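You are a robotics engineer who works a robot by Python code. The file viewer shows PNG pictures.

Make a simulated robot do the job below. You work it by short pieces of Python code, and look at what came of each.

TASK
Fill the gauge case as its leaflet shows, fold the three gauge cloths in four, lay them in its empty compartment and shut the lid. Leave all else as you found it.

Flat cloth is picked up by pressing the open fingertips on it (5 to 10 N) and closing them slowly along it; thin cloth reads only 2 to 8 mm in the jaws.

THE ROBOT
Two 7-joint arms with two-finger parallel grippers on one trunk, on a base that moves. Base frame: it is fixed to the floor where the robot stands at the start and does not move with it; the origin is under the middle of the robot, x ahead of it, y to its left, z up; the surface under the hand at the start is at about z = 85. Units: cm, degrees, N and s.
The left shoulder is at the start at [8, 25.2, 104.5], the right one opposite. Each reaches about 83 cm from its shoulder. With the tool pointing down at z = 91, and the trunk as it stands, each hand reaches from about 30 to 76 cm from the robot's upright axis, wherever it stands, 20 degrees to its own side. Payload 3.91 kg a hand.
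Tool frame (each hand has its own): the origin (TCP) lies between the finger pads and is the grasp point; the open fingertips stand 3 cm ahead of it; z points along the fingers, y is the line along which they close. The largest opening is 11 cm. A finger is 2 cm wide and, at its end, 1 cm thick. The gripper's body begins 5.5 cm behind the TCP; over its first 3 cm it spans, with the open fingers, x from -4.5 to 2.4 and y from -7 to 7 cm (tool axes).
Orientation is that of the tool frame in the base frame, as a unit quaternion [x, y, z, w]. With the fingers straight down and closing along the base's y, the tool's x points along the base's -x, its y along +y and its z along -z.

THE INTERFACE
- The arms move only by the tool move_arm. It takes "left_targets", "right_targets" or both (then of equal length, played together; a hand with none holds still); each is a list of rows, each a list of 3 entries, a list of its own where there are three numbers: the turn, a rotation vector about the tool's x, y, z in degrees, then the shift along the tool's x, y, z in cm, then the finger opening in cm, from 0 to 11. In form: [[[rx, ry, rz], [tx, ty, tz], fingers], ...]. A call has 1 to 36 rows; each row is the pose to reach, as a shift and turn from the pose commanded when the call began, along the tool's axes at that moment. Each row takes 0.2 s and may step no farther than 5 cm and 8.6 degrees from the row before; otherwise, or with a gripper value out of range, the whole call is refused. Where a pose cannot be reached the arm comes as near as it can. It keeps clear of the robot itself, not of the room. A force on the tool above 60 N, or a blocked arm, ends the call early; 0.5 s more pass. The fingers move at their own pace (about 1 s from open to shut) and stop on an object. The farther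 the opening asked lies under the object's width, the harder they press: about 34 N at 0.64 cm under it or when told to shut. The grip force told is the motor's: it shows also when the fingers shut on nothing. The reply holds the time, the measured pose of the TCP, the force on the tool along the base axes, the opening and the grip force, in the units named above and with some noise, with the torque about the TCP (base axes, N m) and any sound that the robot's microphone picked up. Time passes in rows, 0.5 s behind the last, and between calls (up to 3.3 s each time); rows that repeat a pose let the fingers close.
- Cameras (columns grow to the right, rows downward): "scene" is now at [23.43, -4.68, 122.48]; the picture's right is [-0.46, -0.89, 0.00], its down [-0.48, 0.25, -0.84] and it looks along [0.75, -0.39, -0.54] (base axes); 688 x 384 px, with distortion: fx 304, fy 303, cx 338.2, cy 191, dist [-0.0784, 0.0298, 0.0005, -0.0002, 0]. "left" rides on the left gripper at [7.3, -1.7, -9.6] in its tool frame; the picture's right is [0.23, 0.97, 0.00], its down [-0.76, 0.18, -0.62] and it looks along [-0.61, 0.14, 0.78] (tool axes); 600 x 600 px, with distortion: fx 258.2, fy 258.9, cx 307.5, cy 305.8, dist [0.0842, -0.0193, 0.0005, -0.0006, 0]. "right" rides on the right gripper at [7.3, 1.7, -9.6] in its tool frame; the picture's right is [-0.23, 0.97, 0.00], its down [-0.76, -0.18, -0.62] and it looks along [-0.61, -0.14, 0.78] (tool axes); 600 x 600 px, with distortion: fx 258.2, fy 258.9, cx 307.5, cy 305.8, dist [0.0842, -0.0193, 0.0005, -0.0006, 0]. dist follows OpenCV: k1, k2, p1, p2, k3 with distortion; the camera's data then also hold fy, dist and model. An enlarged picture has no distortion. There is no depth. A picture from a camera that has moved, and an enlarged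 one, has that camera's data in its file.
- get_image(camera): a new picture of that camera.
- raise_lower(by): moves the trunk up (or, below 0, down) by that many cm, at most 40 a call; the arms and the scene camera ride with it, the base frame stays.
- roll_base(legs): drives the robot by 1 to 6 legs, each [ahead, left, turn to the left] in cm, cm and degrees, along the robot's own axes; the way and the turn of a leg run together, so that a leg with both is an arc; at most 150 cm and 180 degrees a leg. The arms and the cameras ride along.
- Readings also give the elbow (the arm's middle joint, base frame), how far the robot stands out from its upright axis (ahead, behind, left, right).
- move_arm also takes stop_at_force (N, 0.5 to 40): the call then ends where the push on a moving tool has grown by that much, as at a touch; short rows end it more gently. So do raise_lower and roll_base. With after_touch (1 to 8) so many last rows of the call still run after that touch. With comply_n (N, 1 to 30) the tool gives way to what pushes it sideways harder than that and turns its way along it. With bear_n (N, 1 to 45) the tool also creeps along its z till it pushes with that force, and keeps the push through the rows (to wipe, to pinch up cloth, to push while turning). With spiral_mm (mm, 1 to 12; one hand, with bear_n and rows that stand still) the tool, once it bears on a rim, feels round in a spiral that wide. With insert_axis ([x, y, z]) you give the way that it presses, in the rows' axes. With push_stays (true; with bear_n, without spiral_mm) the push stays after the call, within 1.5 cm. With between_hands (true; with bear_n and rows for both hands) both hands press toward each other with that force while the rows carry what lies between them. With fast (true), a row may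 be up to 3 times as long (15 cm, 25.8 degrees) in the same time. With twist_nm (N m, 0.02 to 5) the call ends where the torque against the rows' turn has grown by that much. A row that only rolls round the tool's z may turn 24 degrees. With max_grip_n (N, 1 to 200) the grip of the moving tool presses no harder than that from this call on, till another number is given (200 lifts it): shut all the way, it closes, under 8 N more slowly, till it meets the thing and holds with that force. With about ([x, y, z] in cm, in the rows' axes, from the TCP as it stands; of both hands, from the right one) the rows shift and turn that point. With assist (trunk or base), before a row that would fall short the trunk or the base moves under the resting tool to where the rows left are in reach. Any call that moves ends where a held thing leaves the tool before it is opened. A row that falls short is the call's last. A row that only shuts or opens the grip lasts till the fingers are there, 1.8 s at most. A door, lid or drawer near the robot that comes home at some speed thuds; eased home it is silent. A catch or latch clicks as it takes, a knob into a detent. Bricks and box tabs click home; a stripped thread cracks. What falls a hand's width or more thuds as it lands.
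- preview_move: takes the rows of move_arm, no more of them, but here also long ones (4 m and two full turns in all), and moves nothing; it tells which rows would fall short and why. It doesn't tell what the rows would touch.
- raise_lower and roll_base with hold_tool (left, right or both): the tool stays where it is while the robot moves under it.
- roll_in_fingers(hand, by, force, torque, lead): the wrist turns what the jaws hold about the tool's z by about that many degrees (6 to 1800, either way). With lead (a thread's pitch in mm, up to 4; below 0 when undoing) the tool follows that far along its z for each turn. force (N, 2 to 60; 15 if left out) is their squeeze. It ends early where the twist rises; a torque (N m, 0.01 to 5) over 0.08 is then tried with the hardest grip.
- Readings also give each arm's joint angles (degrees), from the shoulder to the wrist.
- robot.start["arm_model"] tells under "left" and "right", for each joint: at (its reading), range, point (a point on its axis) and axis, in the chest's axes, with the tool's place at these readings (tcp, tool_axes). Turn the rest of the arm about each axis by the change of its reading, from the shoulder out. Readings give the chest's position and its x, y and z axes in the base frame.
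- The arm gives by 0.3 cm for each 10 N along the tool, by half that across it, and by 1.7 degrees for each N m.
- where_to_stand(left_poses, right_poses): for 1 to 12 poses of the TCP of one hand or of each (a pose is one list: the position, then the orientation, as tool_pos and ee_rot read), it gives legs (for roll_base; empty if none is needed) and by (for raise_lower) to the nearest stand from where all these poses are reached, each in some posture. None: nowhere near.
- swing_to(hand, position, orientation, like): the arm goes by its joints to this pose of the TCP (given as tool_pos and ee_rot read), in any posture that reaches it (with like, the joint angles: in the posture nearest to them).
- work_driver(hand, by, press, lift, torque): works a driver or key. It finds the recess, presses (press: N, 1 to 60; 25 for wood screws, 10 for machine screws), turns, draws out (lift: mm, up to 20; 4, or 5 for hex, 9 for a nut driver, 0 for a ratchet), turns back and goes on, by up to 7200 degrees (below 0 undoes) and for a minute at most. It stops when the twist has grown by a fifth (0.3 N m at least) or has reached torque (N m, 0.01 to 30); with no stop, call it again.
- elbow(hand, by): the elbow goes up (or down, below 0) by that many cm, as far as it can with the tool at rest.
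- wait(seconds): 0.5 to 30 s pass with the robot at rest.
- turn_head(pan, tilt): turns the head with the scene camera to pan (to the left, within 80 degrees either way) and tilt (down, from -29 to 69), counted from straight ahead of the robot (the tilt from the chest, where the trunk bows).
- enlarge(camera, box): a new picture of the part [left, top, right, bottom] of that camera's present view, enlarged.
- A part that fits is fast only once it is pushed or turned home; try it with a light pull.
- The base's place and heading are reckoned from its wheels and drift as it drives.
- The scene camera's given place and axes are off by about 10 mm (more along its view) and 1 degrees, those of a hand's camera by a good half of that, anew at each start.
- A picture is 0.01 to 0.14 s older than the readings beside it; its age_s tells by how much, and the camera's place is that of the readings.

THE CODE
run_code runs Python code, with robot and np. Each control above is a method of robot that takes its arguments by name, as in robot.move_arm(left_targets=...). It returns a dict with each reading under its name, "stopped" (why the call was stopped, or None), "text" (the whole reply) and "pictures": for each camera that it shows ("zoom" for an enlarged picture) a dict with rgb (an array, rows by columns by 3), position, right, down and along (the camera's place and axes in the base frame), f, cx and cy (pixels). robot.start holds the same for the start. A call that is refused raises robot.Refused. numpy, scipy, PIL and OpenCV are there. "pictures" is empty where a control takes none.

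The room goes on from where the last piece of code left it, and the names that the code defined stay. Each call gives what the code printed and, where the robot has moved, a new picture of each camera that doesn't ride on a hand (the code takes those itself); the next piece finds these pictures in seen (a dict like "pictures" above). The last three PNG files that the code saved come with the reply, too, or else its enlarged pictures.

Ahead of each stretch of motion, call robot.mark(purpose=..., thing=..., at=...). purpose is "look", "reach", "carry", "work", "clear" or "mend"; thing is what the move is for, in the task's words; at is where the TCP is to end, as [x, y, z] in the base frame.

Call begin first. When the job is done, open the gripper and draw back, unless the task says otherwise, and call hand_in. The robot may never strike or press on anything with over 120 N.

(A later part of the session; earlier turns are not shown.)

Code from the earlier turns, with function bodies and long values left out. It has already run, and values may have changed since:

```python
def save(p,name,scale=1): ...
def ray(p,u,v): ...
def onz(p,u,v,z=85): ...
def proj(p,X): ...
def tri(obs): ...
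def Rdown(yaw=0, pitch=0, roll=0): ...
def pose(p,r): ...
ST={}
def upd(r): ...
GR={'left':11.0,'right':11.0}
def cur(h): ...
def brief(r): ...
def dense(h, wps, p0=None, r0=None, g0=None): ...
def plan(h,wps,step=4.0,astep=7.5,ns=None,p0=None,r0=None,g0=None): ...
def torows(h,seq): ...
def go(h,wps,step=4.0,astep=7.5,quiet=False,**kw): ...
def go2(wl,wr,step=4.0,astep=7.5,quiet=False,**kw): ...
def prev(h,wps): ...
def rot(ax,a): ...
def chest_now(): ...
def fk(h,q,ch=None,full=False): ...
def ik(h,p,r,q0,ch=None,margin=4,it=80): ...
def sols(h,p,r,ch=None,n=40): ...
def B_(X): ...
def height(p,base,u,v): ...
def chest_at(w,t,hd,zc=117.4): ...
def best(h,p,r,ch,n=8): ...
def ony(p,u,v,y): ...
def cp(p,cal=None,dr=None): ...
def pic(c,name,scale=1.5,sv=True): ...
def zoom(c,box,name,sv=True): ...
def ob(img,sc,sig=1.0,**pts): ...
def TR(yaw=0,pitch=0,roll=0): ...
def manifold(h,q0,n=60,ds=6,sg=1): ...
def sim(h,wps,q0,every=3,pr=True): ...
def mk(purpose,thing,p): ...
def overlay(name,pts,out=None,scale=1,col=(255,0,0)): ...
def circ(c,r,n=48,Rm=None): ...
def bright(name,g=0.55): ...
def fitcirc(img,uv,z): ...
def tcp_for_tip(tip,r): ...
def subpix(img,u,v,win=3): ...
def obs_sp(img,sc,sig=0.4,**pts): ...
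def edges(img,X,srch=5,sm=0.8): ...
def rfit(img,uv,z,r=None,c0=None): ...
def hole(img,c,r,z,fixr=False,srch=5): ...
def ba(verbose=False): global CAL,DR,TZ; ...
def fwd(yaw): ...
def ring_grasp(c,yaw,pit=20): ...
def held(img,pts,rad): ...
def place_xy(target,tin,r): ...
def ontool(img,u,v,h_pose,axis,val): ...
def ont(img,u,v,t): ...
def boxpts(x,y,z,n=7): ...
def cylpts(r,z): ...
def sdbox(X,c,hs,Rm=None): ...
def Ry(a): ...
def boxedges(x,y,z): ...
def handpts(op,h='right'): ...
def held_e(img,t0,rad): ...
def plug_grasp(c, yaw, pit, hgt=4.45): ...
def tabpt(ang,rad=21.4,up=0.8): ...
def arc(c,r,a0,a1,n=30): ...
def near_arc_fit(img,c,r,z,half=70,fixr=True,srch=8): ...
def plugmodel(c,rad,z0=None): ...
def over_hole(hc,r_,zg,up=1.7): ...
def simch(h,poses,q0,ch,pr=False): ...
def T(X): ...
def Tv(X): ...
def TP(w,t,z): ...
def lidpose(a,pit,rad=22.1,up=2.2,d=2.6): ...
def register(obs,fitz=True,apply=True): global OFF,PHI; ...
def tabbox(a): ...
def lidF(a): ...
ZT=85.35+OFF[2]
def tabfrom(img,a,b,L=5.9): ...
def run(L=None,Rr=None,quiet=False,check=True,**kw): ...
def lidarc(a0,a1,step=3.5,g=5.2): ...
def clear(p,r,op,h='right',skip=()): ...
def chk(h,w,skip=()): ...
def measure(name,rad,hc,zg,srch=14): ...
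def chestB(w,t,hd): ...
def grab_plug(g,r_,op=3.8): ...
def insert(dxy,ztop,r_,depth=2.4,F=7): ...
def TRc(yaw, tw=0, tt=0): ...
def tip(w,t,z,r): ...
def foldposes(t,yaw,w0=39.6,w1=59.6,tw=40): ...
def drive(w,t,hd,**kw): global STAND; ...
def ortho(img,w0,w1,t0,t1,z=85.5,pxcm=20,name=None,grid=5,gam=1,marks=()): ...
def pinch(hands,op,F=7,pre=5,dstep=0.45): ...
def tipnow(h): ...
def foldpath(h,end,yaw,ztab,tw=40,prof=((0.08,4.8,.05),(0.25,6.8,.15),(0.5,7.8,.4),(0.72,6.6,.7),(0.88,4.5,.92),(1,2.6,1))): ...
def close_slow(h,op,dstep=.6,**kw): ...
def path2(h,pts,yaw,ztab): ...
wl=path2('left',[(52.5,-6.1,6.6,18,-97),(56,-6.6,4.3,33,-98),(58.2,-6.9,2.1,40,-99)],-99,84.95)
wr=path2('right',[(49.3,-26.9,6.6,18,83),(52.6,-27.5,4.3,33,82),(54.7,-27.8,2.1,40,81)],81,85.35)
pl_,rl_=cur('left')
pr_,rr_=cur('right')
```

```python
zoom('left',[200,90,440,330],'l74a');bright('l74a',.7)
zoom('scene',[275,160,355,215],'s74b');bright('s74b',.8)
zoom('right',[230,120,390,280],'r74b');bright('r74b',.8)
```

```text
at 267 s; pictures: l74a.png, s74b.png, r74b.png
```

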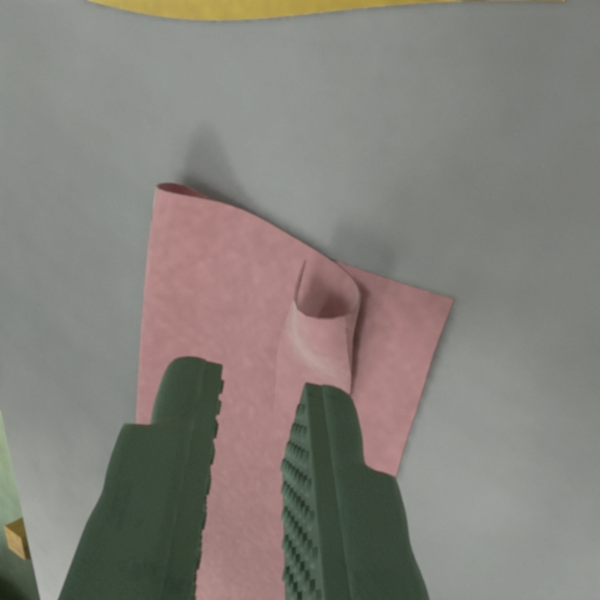

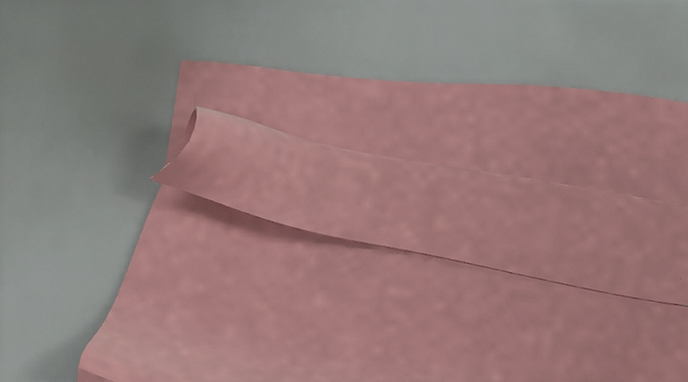

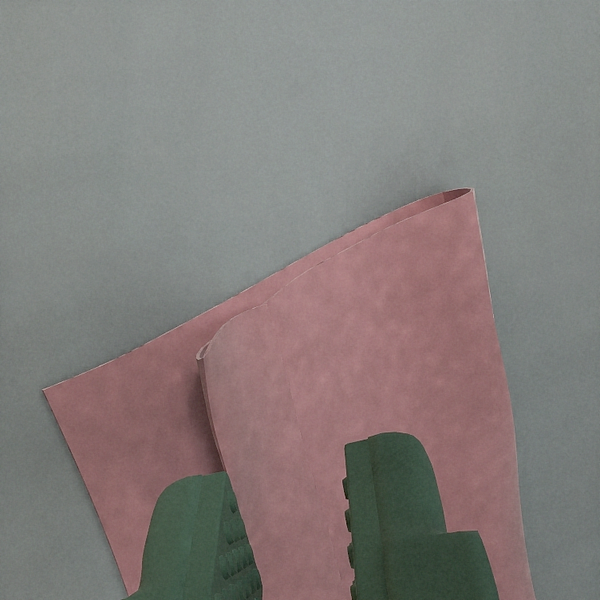

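```python
for n,a,b in [('farcorner',(181,61),(455,299)),('hemcorner',(150,179),(304,262)),('top',(198,107),(345,316)),('mid',(183,148),(298,307))]:
    X,e=tri([(cp('s74b'),*a),(cp('l74a'),*b)]);print(n,T(X),np.round(e,2))
print(tipnow('left'))
```

```text
farcorner [62.33 -5.23 84.77] [0.05 0.05]
hemcorner [57.83 -5.05 85.88] [0.07 0.07]
top [59.79 -6.1  86.29] [0.01 0.01]
mid [58.32 -6.02 86.68] [0.14 0.14]
[62.24 -5.89 93.09]
at 267 s; pictures: none, as the robot has not moved
```

```python
rLc=TRc(-99);rRc=TRc(81)
pl=(53.6,-8.6);pr=(50.7,-24.4)
mk('mend','pink gauge cloth',tip(*pr,85.6,rRc))
go2([(tip(*pl,89,rLc),rLc,4.0,3),(tip(*pl,86.0,rLc),rLc,4.0,1)],[(tip(*pr,89.4,rRc),rRc,4.0,3),(tip(*pr,86.4,rRc),rRc,4.0,1)],quiet=True)
print(ST['left_contact_force'],ST['right_contact_force'])
r=pinch(['left','right'],4.0,F=6)
zoom('left',[150,60,470,380],'l75a');bright('l75a',.6);zoom('right',[150,60,470,380],'r75a');bright('r75a',.6)
```

```text
[0.2, 0.3, 0.3] [0.7, -0.7, 0.3]
left tip [53.56 -8.67 84.84] w 0.23 g 33.9 F [-0.2, -0.6, 6.8]
right tip [ 50.62 -24.36  85.36] w 0.18 g 33.9 F [0.6, 0.4, 4.8]
None []
at 274 s; pictures: scene, l75a.png, r75a.png
```

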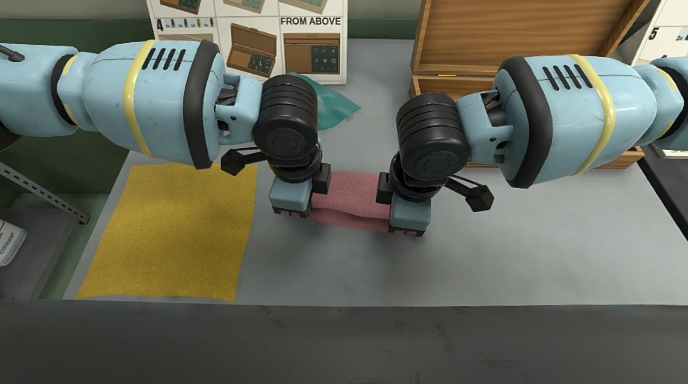

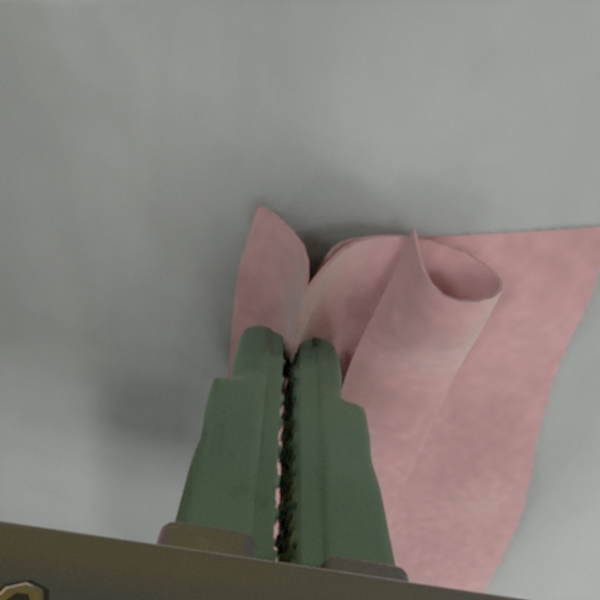

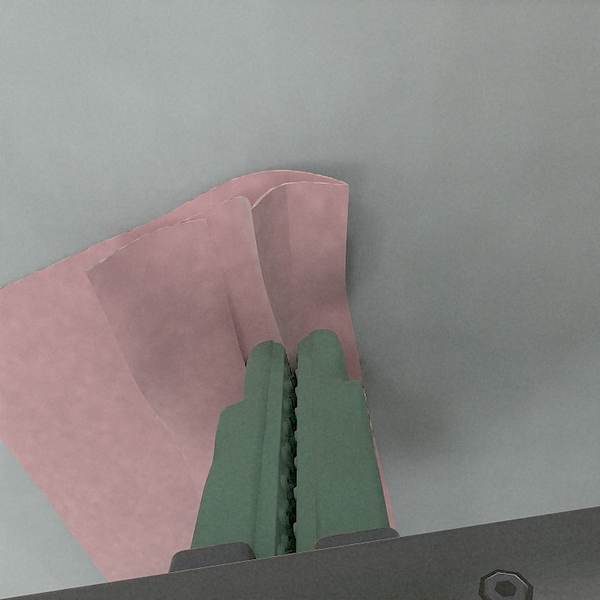

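```python
pl_,_=cur('left');pr_,_=cur('right');fw9=B_([.988,-.156,0])
go2([(pl_+[0,0,2],rLc,0,1),(pl_+1.5*fw9+[0,0,7],rLc,0,1.3)],[(pr_+[0,0,2],rRc,0,1),(pr_+1.5*fw9+[0,0,7],rRc,0,1.3)],quiet=True);print(ST['left_gripper_width'],ST['right_gripper_width'])
zoom('left',[130,20,490,380],'l76a');bright('l76a',.6);zoom('right',[130,20,490,380],'r76a');bright('r76a',.6);zoom('scene',[255,150,445,260],'s76a')
```

```text
0.23 0.18
at 276 s; pictures: scene, l76a.png, r76a.png, s76a.png
```

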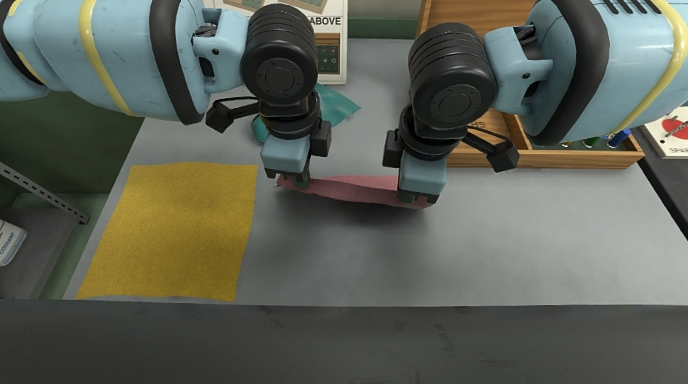

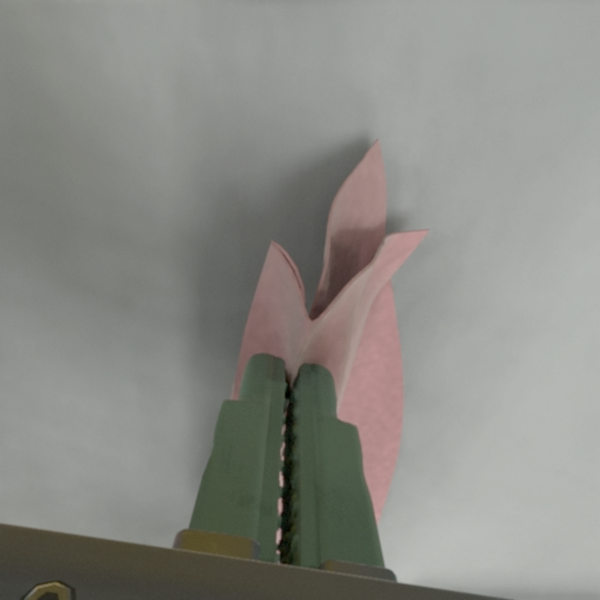

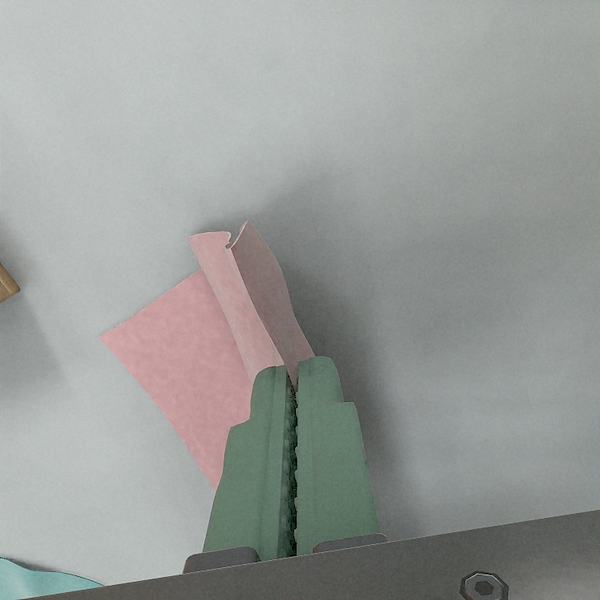

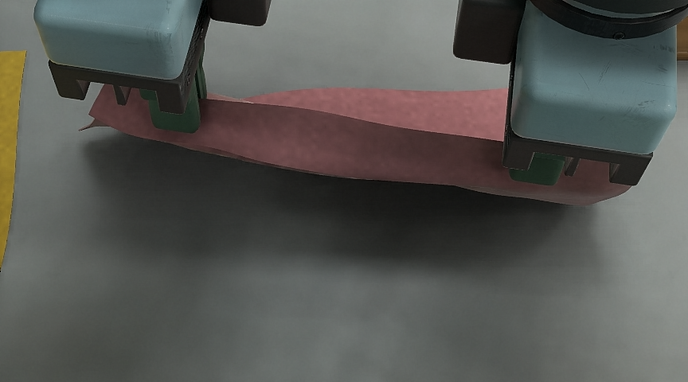

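```python
zoom('right',[180,130,340,290],'r76b');bright('r76b',.8);pic('right','r76',sv=False);pic('left','l76',sv=False)
print('R corner on table',T(onz(cp('r76a'),100,337,ZT+.2)),'L lower corner',T(onz(cp('l76a'),377,140,85.0)),'L top corner',T(onz(cp('l76a'),428,231,85.3)),tipnow('left'),tipnow('right'))
print([T(onz(cp('s76a'),u,v,ZT+.2)) for u,v in[(80,130),(250,100),(400,88),(505,92)]])
zoom('scene',[265,160,365,215],'s76b')
```

```text
R corner on table [ 60.61 -26.95  85.55] L lower corner [57.6  -2.75 84.83] L top corner [59.93 -5.32 85.13] [55.03 -8.81 91.6 ] [ 52.19 -24.68  92.07]
[array([57.62, -2.51, 85.55]), array([ 59.67, -11.3 ,  85.55]), array([ 60.6 , -19.29,  85.55]), array([ 60.46, -24.88,  85.55])]
at 276 s; pictures: r76b.png, s76b.png
```

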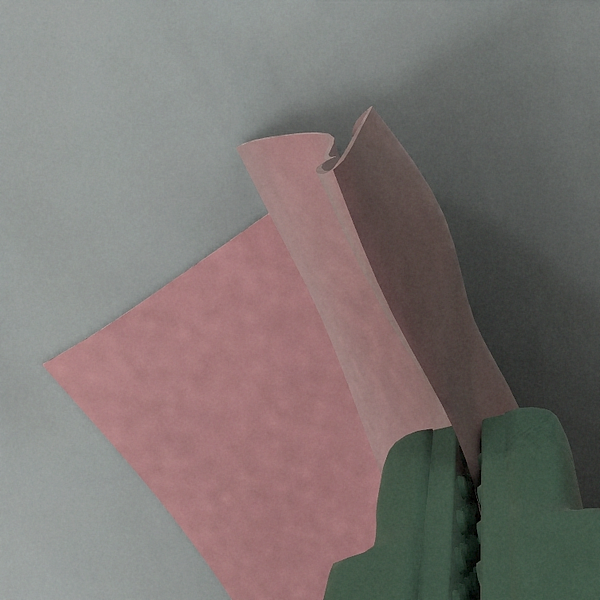

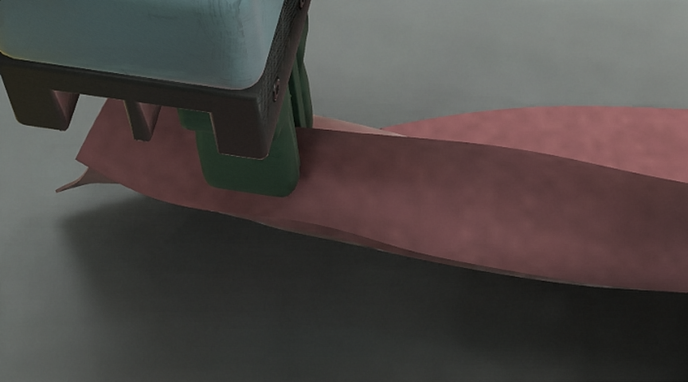

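```python
rL0=TRc(-90);rR0=TRc(90)
wl=[(tip(51.5,-8.6,90.3,TRc(-95)),TRc(-95),0,1.3),(tip(48,-8.5,87.6,rL0),rL0,0,1.3),(tip(45.5,-8.5,86.0,rL0),rL0,0,1.0)]
wr=[(tip(50,-24.5,90.7,TRc(85)),TRc(85),0,1.3),(tip(47.6,-24.5,88.0,rR0),rR0,0,1.3),(tip(45.5,-24.5,86.4,rR0),rR0,0,1.0)]
mk('mend','pink gauge cloth',wr[-1][0])
go2(wl,wr,quiet=True)
zoom('left',[130,20,490,380],'l77a');bright('l77a',.6);zoom('right',[130,20,490,380],'r77a');bright('r77a',.6);zoom('scene',[255,180,445,290],'s77a')
```

```text
at 279 s; pictures: scene, l77a.png, r77a.png, s77a.png
```

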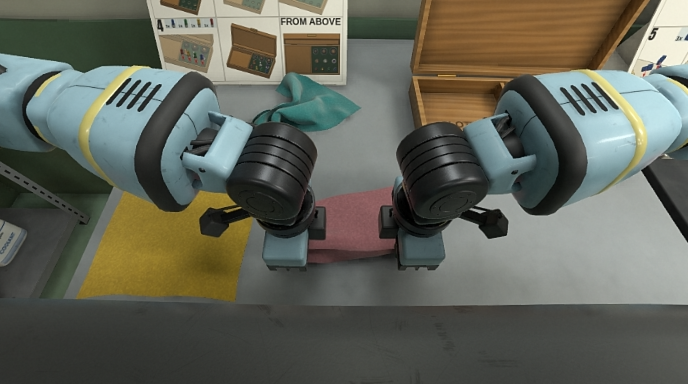

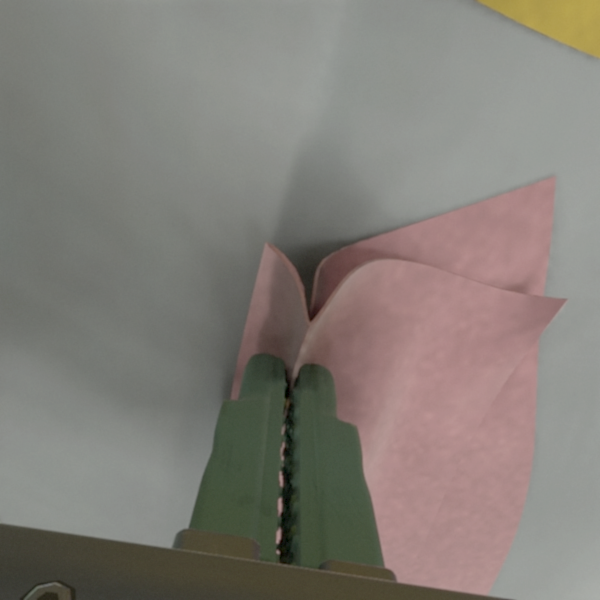

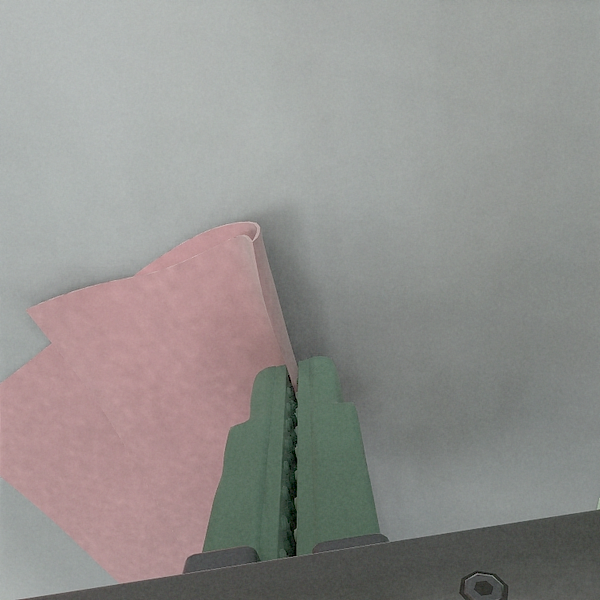

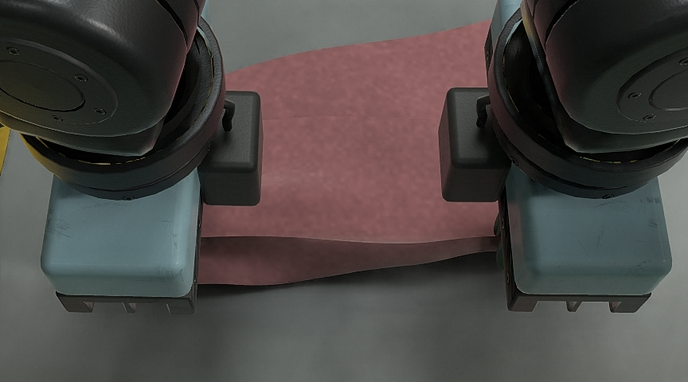

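```python
pl_,_=cur('left');pr_,_=cur('right')
mk('clear','pink gauge cloth',pr_+B_([4,-6,9]))
go2([(pl_+[0,0,.2],rL0,2.0),(pl_+[0,0,4],rL0,2.0,2),(pl_+B_([5,9,9]),rL0,4.0)],[(pr_+[0,0,.2],rR0,2.0),(pr_+[0,0,4],rR0,2.0,2),(pr_+B_([5,-9,9]),rR0,4.0)],quiet=True)
zoom('scene',[245,165,455,285],'s78a');ortho('s78a',40,64,-34,2,pxcm=24,grid=2,gam=.8);zoom('right',[100,20,520,440],'r78a');bright('r78a',.6);zoom('left',[100,20,520,440],'l78a');bright('l78a',.6)
```

```text
at 281 s; pictures: scene, o_s78a.png, r78a.png, l78a.png
```

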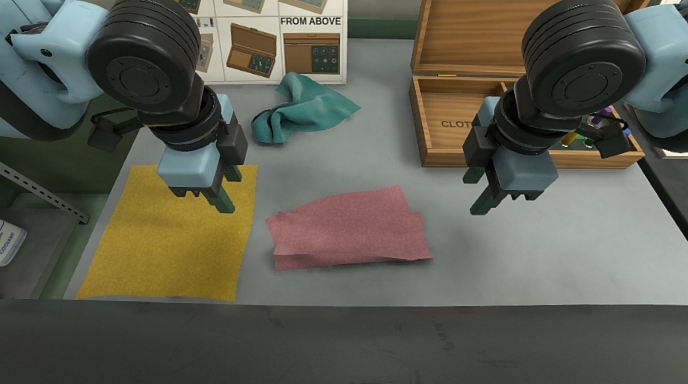

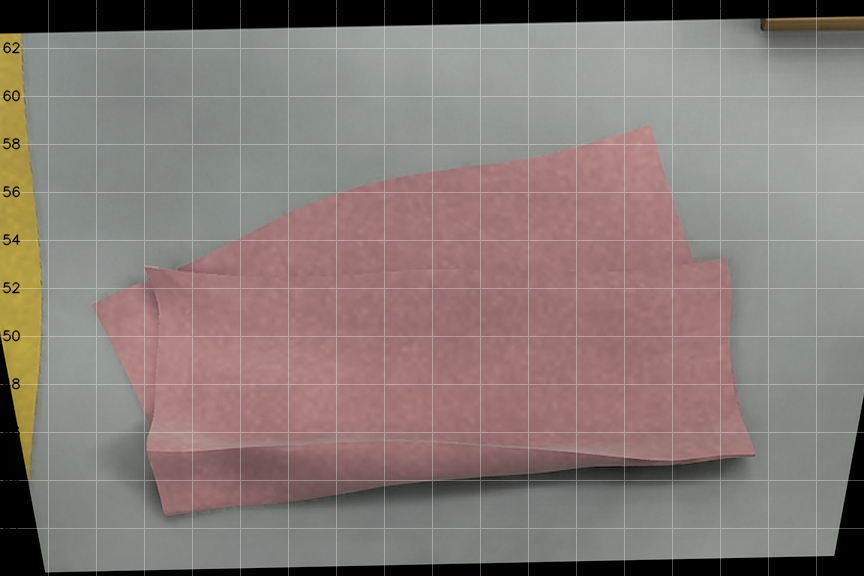

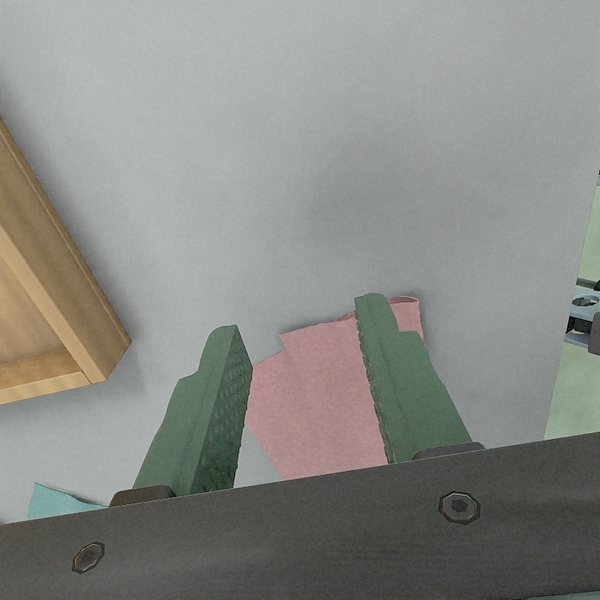

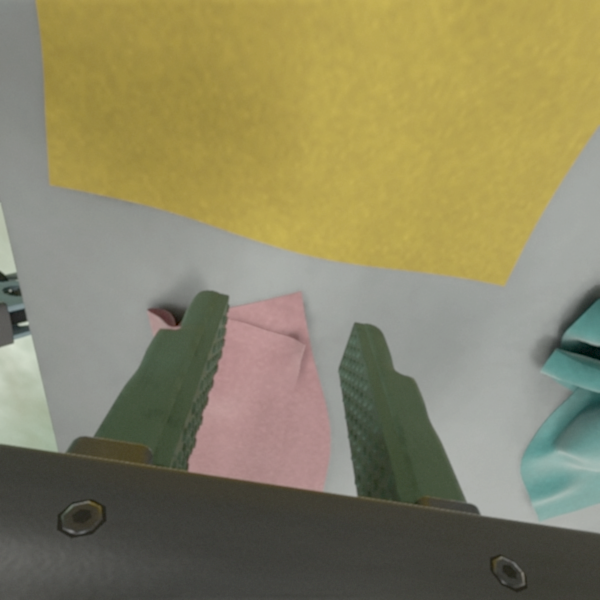

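```python
def wipe(h,pts,F=3,pre=4,step=.8,g=None):
    # pts: list of (w,t,rot); starts where the tool is, nearly in touch
    p,r=cur(h);z=tipnow(h)[2];g=GR[h] if g is None else g
    seq=[(p,r,g)]*pre+plan(h,[(tip(w_,t_,z,r_),r_,g) for w_,t_,r_ in pts],step=step,astep=4)[0]
    seq=seq+[seq[-1]]
    r=run(**{'L' if h=='left' else 'Rr':seq},quiet=True,bear_n=F);print(h,'tip',tipnow(h),'F',r[h+'_contact_force']);return r
mk('mend','pink gauge cloth',tip(56.8,-24.1,85.5,rR0))
go('right',[(tip(51.7,-26.9,88.5,rR0),rR0,0.0,3),(tip(51.7,-26.9,86.0,rR0),rR0,0.0,1.2)],quiet=True)
wipe('right',[(54.4,-25.8,TRc(97)),(56.8,-24.1,TRc(105))],F=3)
p,r_=cur('right')
go('right',[(p+[0,0,2],r_,0,1),(p+B_([-2,-7,7]),TRc(90),4.0)],quiet=True)
zoom('scene',[245,165,455,285],'s79a');ortho('s79a',40,64,-34,2,pxcm=24,grid=2,gam=.8);
```

```text
right tip [ 56.77 -24.06  85.41] F [0.1, -0.5, 3.5]
at 287 s; pictures: scene, s79a.png, o_s79a.png
```

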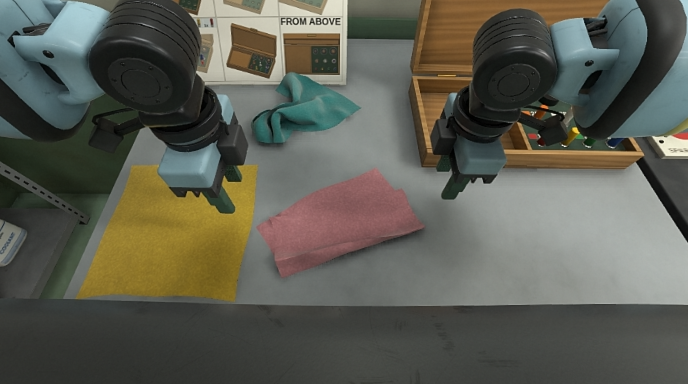

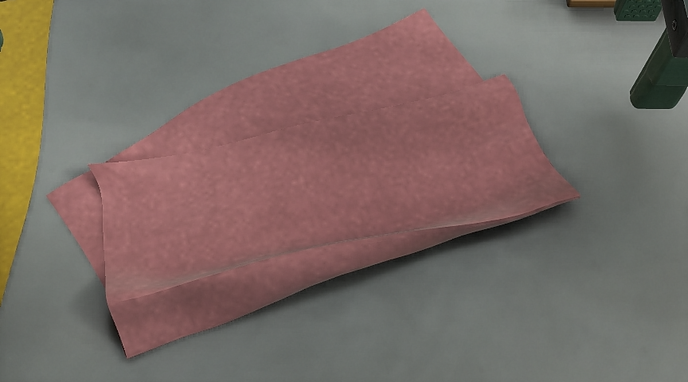

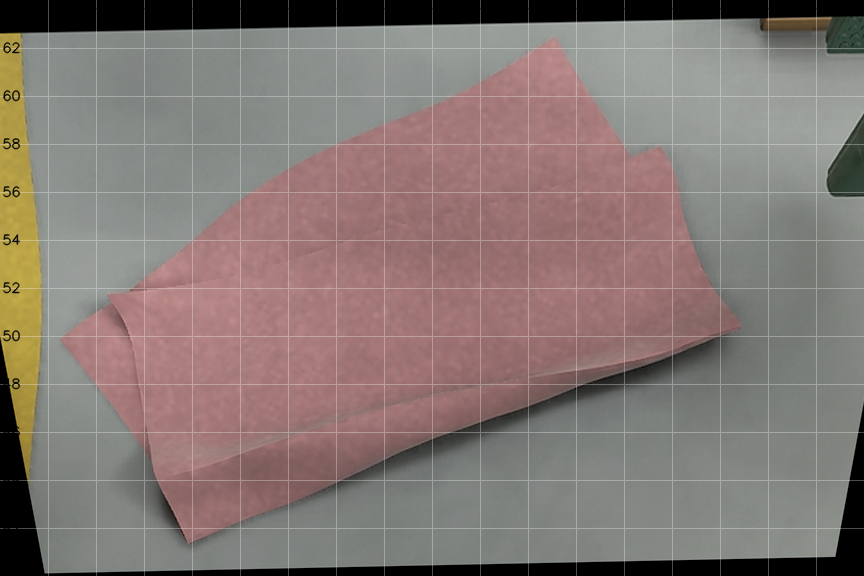

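```python
rLp=TRc(38);rRp=TRc(121)
pl=(55.3,-7.9);pr=(59.15,-20.4)
mk('mend','pink gauge cloth',tip(*pr,85.5,rRp))
wl=[(tip(52,-1,93,TRc(-30)),TRc(-30),4.0),(tip(*pl,88.5,rLp),rLp,4.0)]
wr=[(tip(57,-25,92,TRc(105)),TRc(105),4.4),(tip(*pr,88.9,rRp),rRp,4.4)]
go2(wl,wr,astep=8.4,quiet=True)
pic('left','l80',sv=False);pic('right','r80',sv=False)
ortho('l80',47,63,-16,2,z=85.05,pxcm=36,grid=1,gam=.7,marks=[pl]);ortho('r80',52,66,-30,-12,z=85.5,pxcm=36,grid=1,gam=.7,marks=[pr]);
```

```text
at 291 s; pictures: scene, o_l80.png, o_r80.png
```

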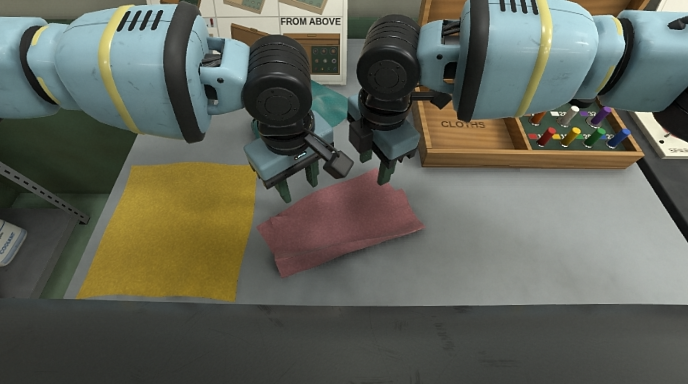

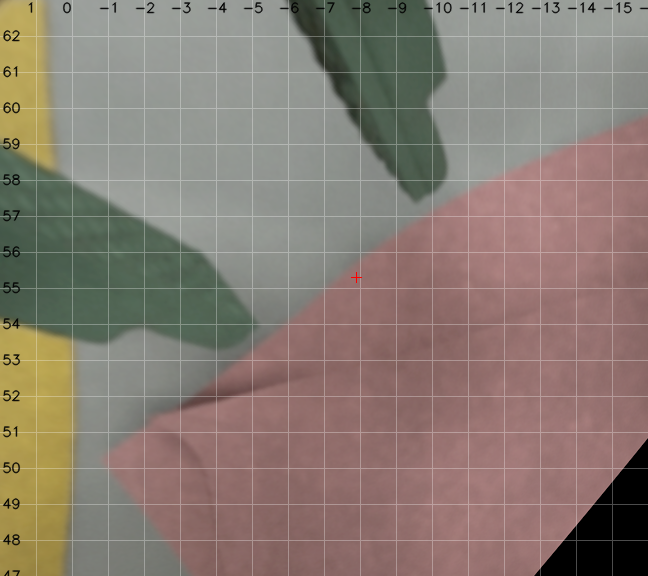

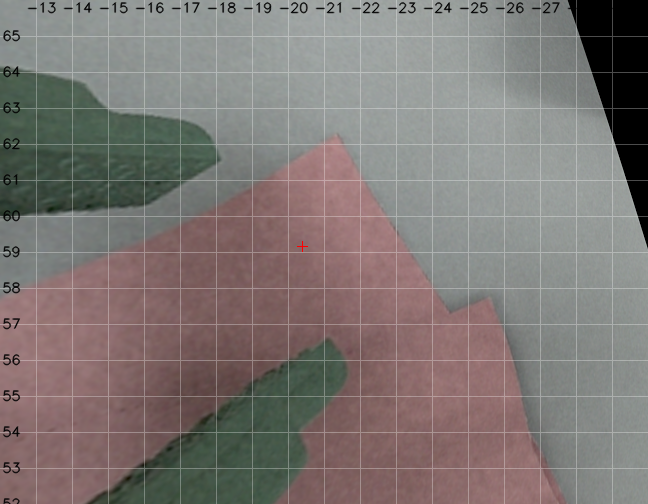

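```python
pl=(55.25,-8.35);pr=(58.8,-20.6)
go2([(tip(*pl,85.5,rLp),rLp,4.4,1.2)],[(tip(*pr,85.95,rRp),rRp,4.4,1.2)],quiet=True)
r=pinch(['left','right'],4.4,F=7)
pl_,_=cur('left');pr_,_=cur('right')
go2([(pl_+[0,0,4],rLp,0,1.3)],[(pr_+[0,0,4],rRp,0,1.3)],quiet=True);print(ST['left_gripper_width'],ST['right_gripper_width'])
zoom('left',[130,20,490,380],'l81a');bright('l81a',.6);zoom('right',[130,20,490,380],'r81a');bright('r81a',.6)
```

```text
left tip [55.26 -8.37 84.79] w 0.22 g 10.0 F [-0.2, -0.5, 6.6]
right tip [ 58.82 -20.49  85.35] w 0.22 g 15.0 F [0.1, -0.9, 6.4]
None []
0.22 0.22
at 301 s; pictures: scene, l81a.png, r81a.png
```

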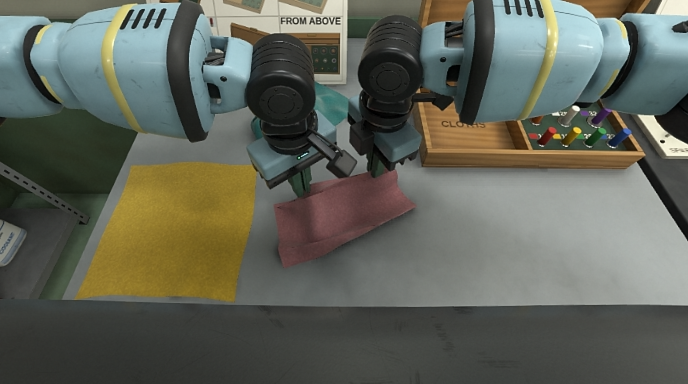

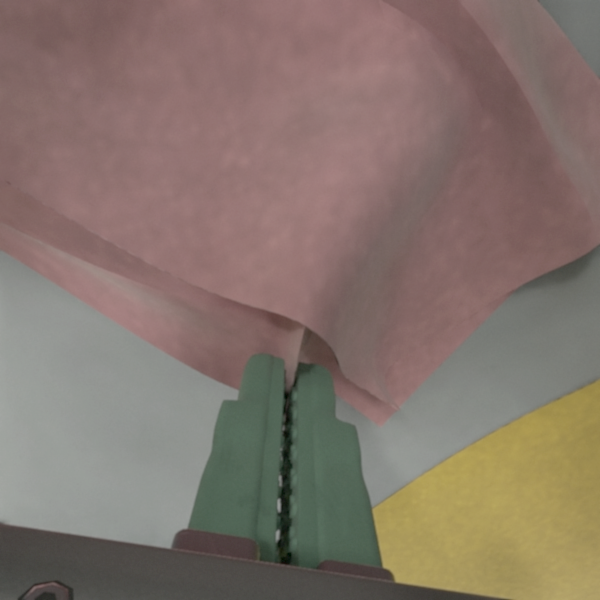

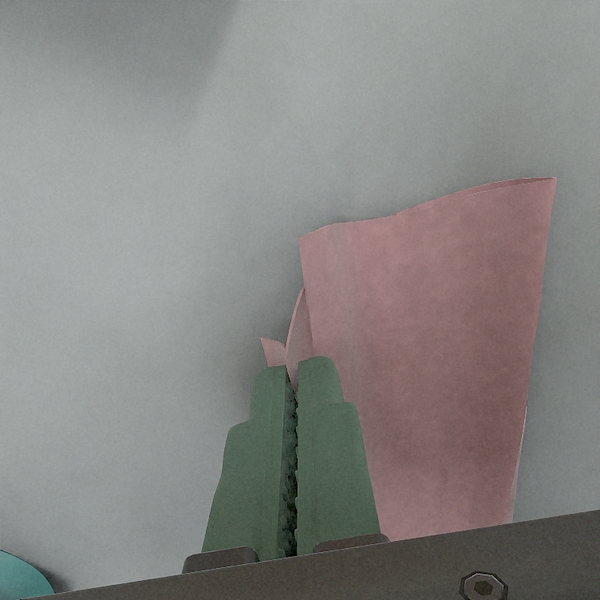

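```python
rLh=TRc(7);rRh=TRc(90)
wl=[(tip(51,-10,99,TRc(22)),TRc(22),0,3),(tip(45,-12,111,rLh),rLh,0,3)]
wr=[(tip(53,-22.2,97.6,TRc(105)),TRc(105),0,3),(tip(45,-24,108.4,rRh),rRh,0,3)]
go2(wl,wr,quiet=True);print(ST['left_gripper_width'],ST['right_gripper_width'],ST['left_joint angles'],ST['right_joint angles'])
pic('left','l82');pic('right','r82')
```

```text
0.22 0.22 [133.4, 20.0, -80.2, 116.9, 114.7, -95.6, 106.3] [133.4, 30.9, -84.1, 125.4, 113.8, -92.5, 6.5]
at 306 s; pictures: scene, l82.png, r82.png
```

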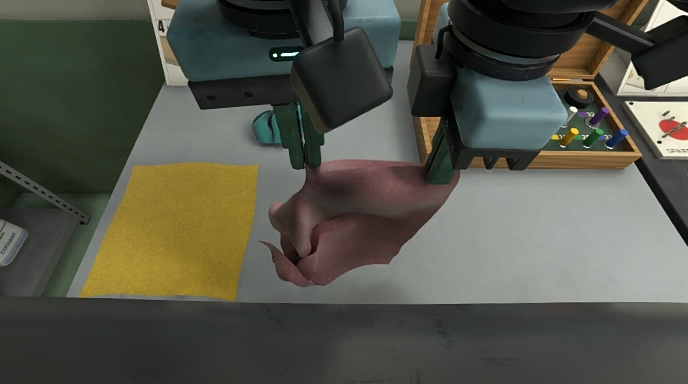

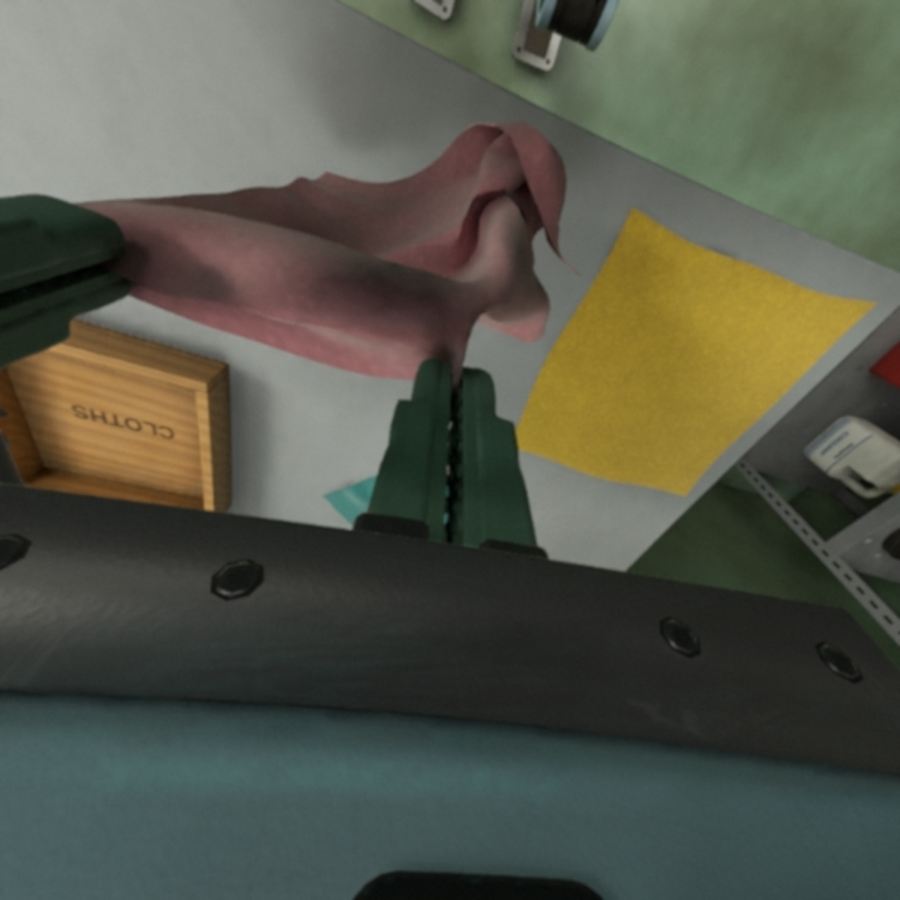

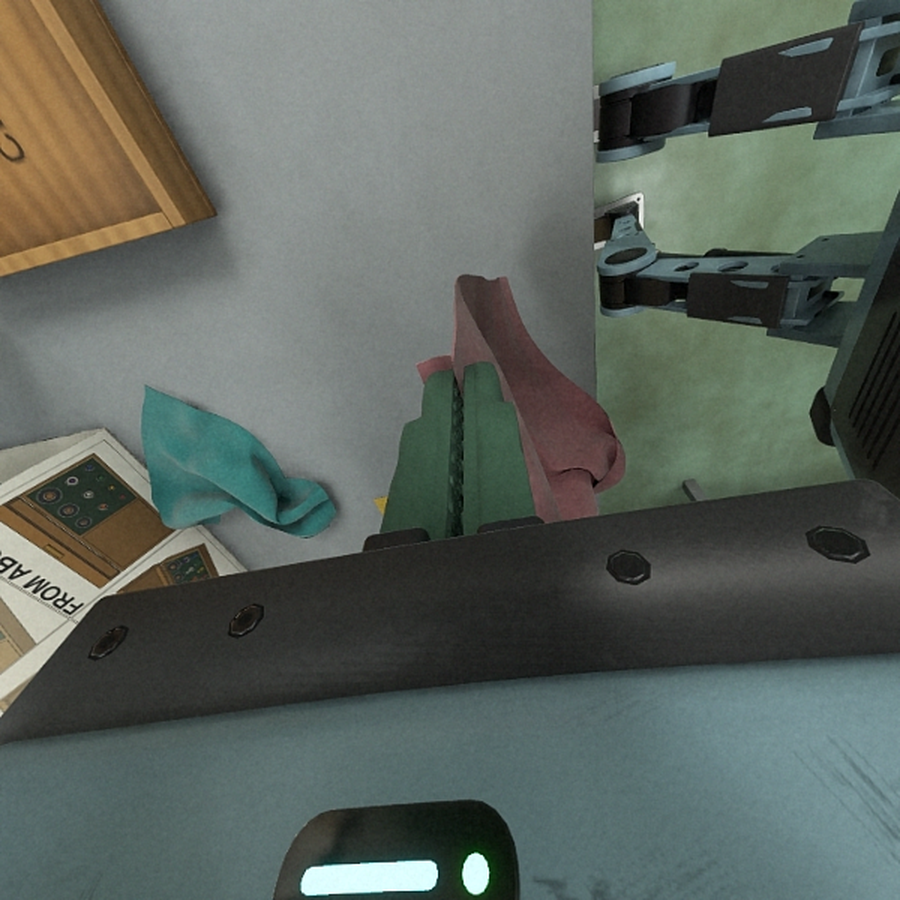

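```python
zoom('scene',[230,135,470,300],'s82a');bright('s82a',.6);zoom('left',[220,60,440,280],'l82a');bright('l82a',.6);zoom('right',[260,160,460,360],'r82a');bright('r82a',.6)
```

```text
at 307 s; pictures: s82a.png, l82a.png, r82a.png
```

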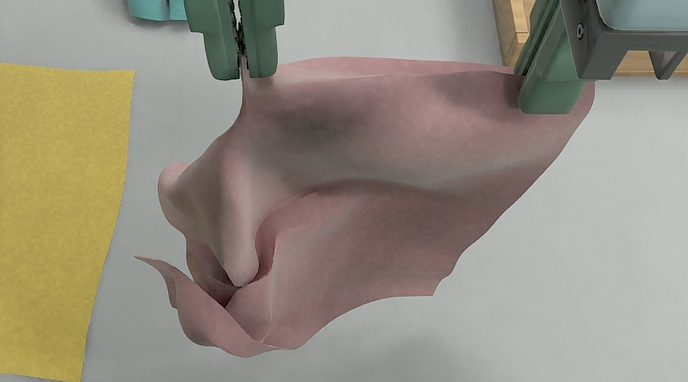

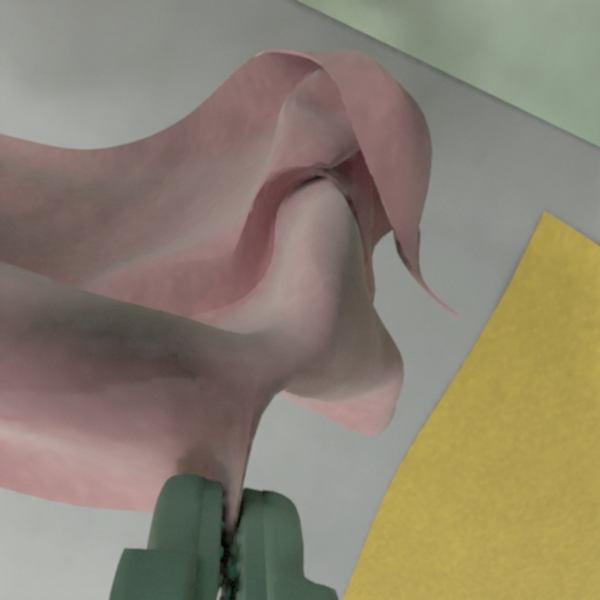

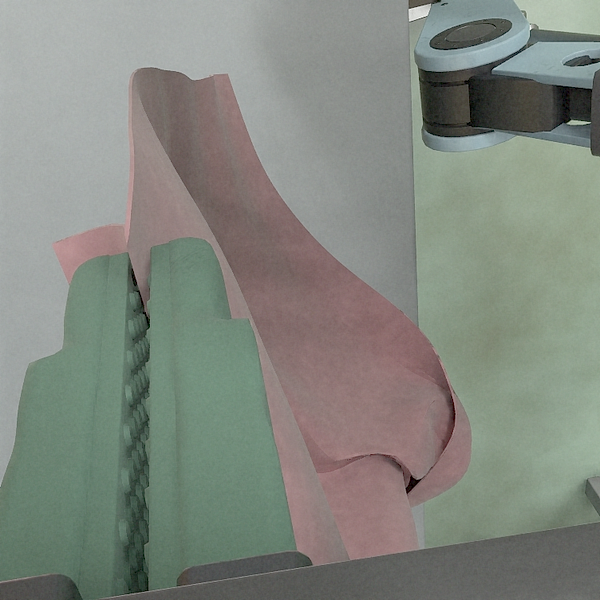

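```python
for n,o in [('BR corner',[('s82a',433,295),('r82a',228,74)]),('left tip',[('s82a',135,257),('l82a',459,318)]),('knot',[('s82a',240,286),('l82a',325,172),('r82a',412,485)]),('flap',[('s82a',160,180),('l82a',385,430)]),('bottom mid',[('s82a',280,348),('l82a',262,54)])]:
    X,e=tri([(cp(a),b,c) for a,b,c in o]);print(n,T(X),np.round(e,2))
```

```text
BR corner [ 42.52 -21.93  89.66] [0.15 0.15]
left tip [41.8  -5.09 97.61] [0.17 0.17]
knot [ 39.22 -11.27 101.33] [0.21 0.3  0.23]
flap [45.52 -6.22 99.28] [0.15 0.15]
bottom mid [ 37.6  -13.24  96.74] [0.48 0.48]
at 307 s; pictures: none, as the robot has not moved
```

```python
def lay(pathL,pathR,rl,rr,step=2.0):
    return go2([(tip(*a,rl),rl,0,step) for a in pathL],[(tip(*a,rr),rr,0,step) for a in pathR],quiet=True)
mk('mend','pink gauge cloth',tip(62,-24.5,86.5,rRh))
lay([(44.5,-12,107.5),(47,-12,103.5),(58,-12.3,92),(64.5,-12.5,86.6)],[(44.5,-24,105),(47,-24,101.2),(57,-24.3,90.7),(62.3,-24.6,86.6)],rLh,rRh)
print(ST['left_gripper_width'],ST['right_gripper_width'])
zoom('scene',[235,130,475,300],'s83a');bright('s83a',.7);pic('left','l83');
```

```text
0.22 0.22
at 311 s; pictures: scene, s83a.png, l83.png
```

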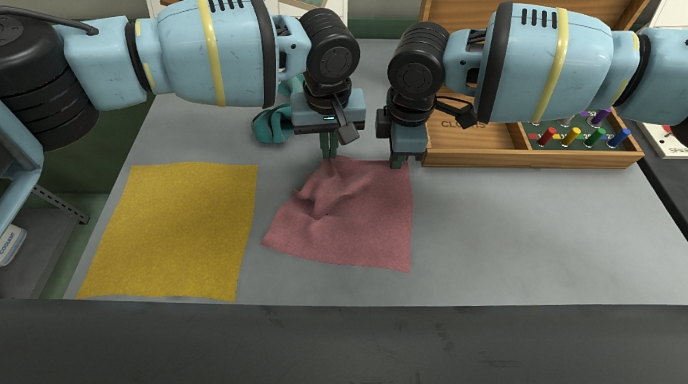

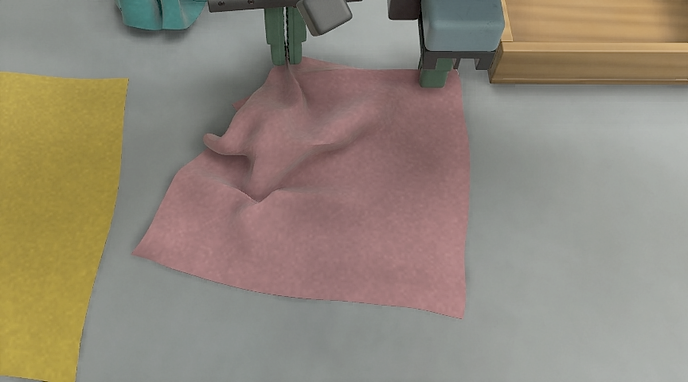

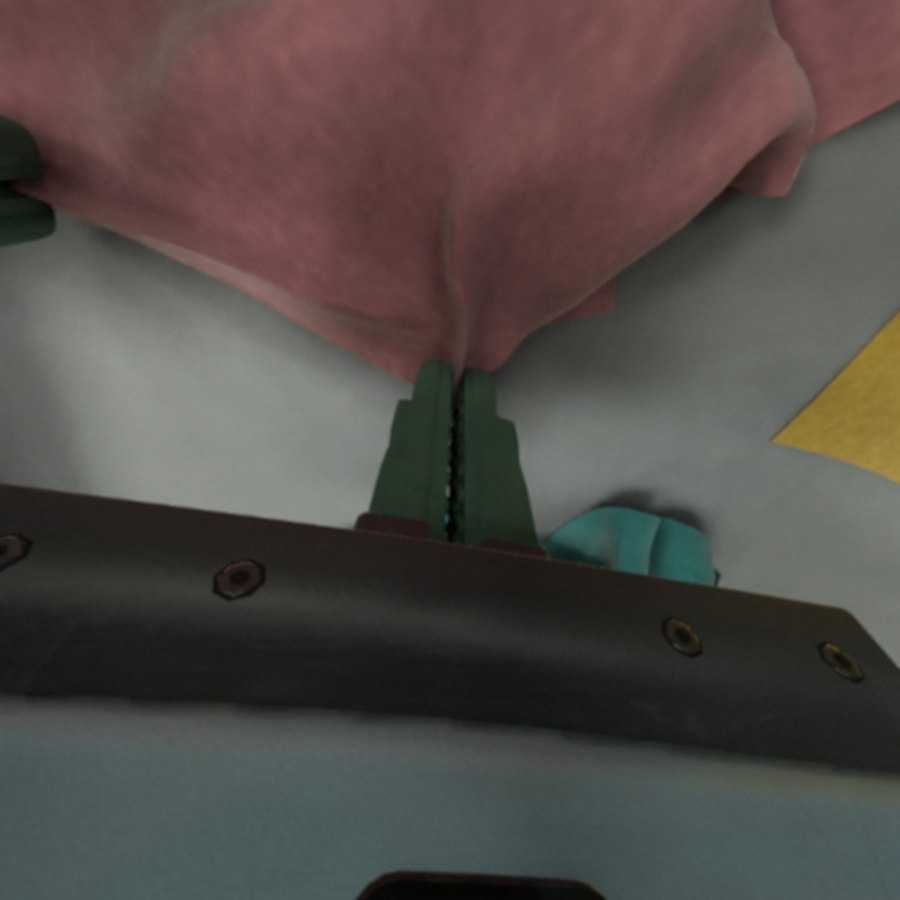

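```python
pl_,_=cur('left');pr_,_=cur('right')
mk('clear','pink gauge cloth',pl_+B_([-5,8,8]))
go2([(pl_+[0,0,.1],rLh,2.0),(pl_+[0,0,4],rLh,2.0,2),(tip(58,-1,94,TRc(-70)),TRc(-70),6.5)],[(pr_+[0,0,.1],rRh,2.0),(pr_+[0,0,4],rRh,2.0,2),(tip(54,-35,95,rRh),rRh,4.0)],astep=8.4,quiet=True)
zoom('scene',[235,130,475,300],'s84a');ortho('s84a',38,68,-32,2,pxcm=24,grid=2,gam=.75);zoom('left',[100,60,500,460],'l84a');bright('l84a',.6)
```

```text
at 314 s; pictures: scene, s84a.png, o_s84a.png, l84a.png
```

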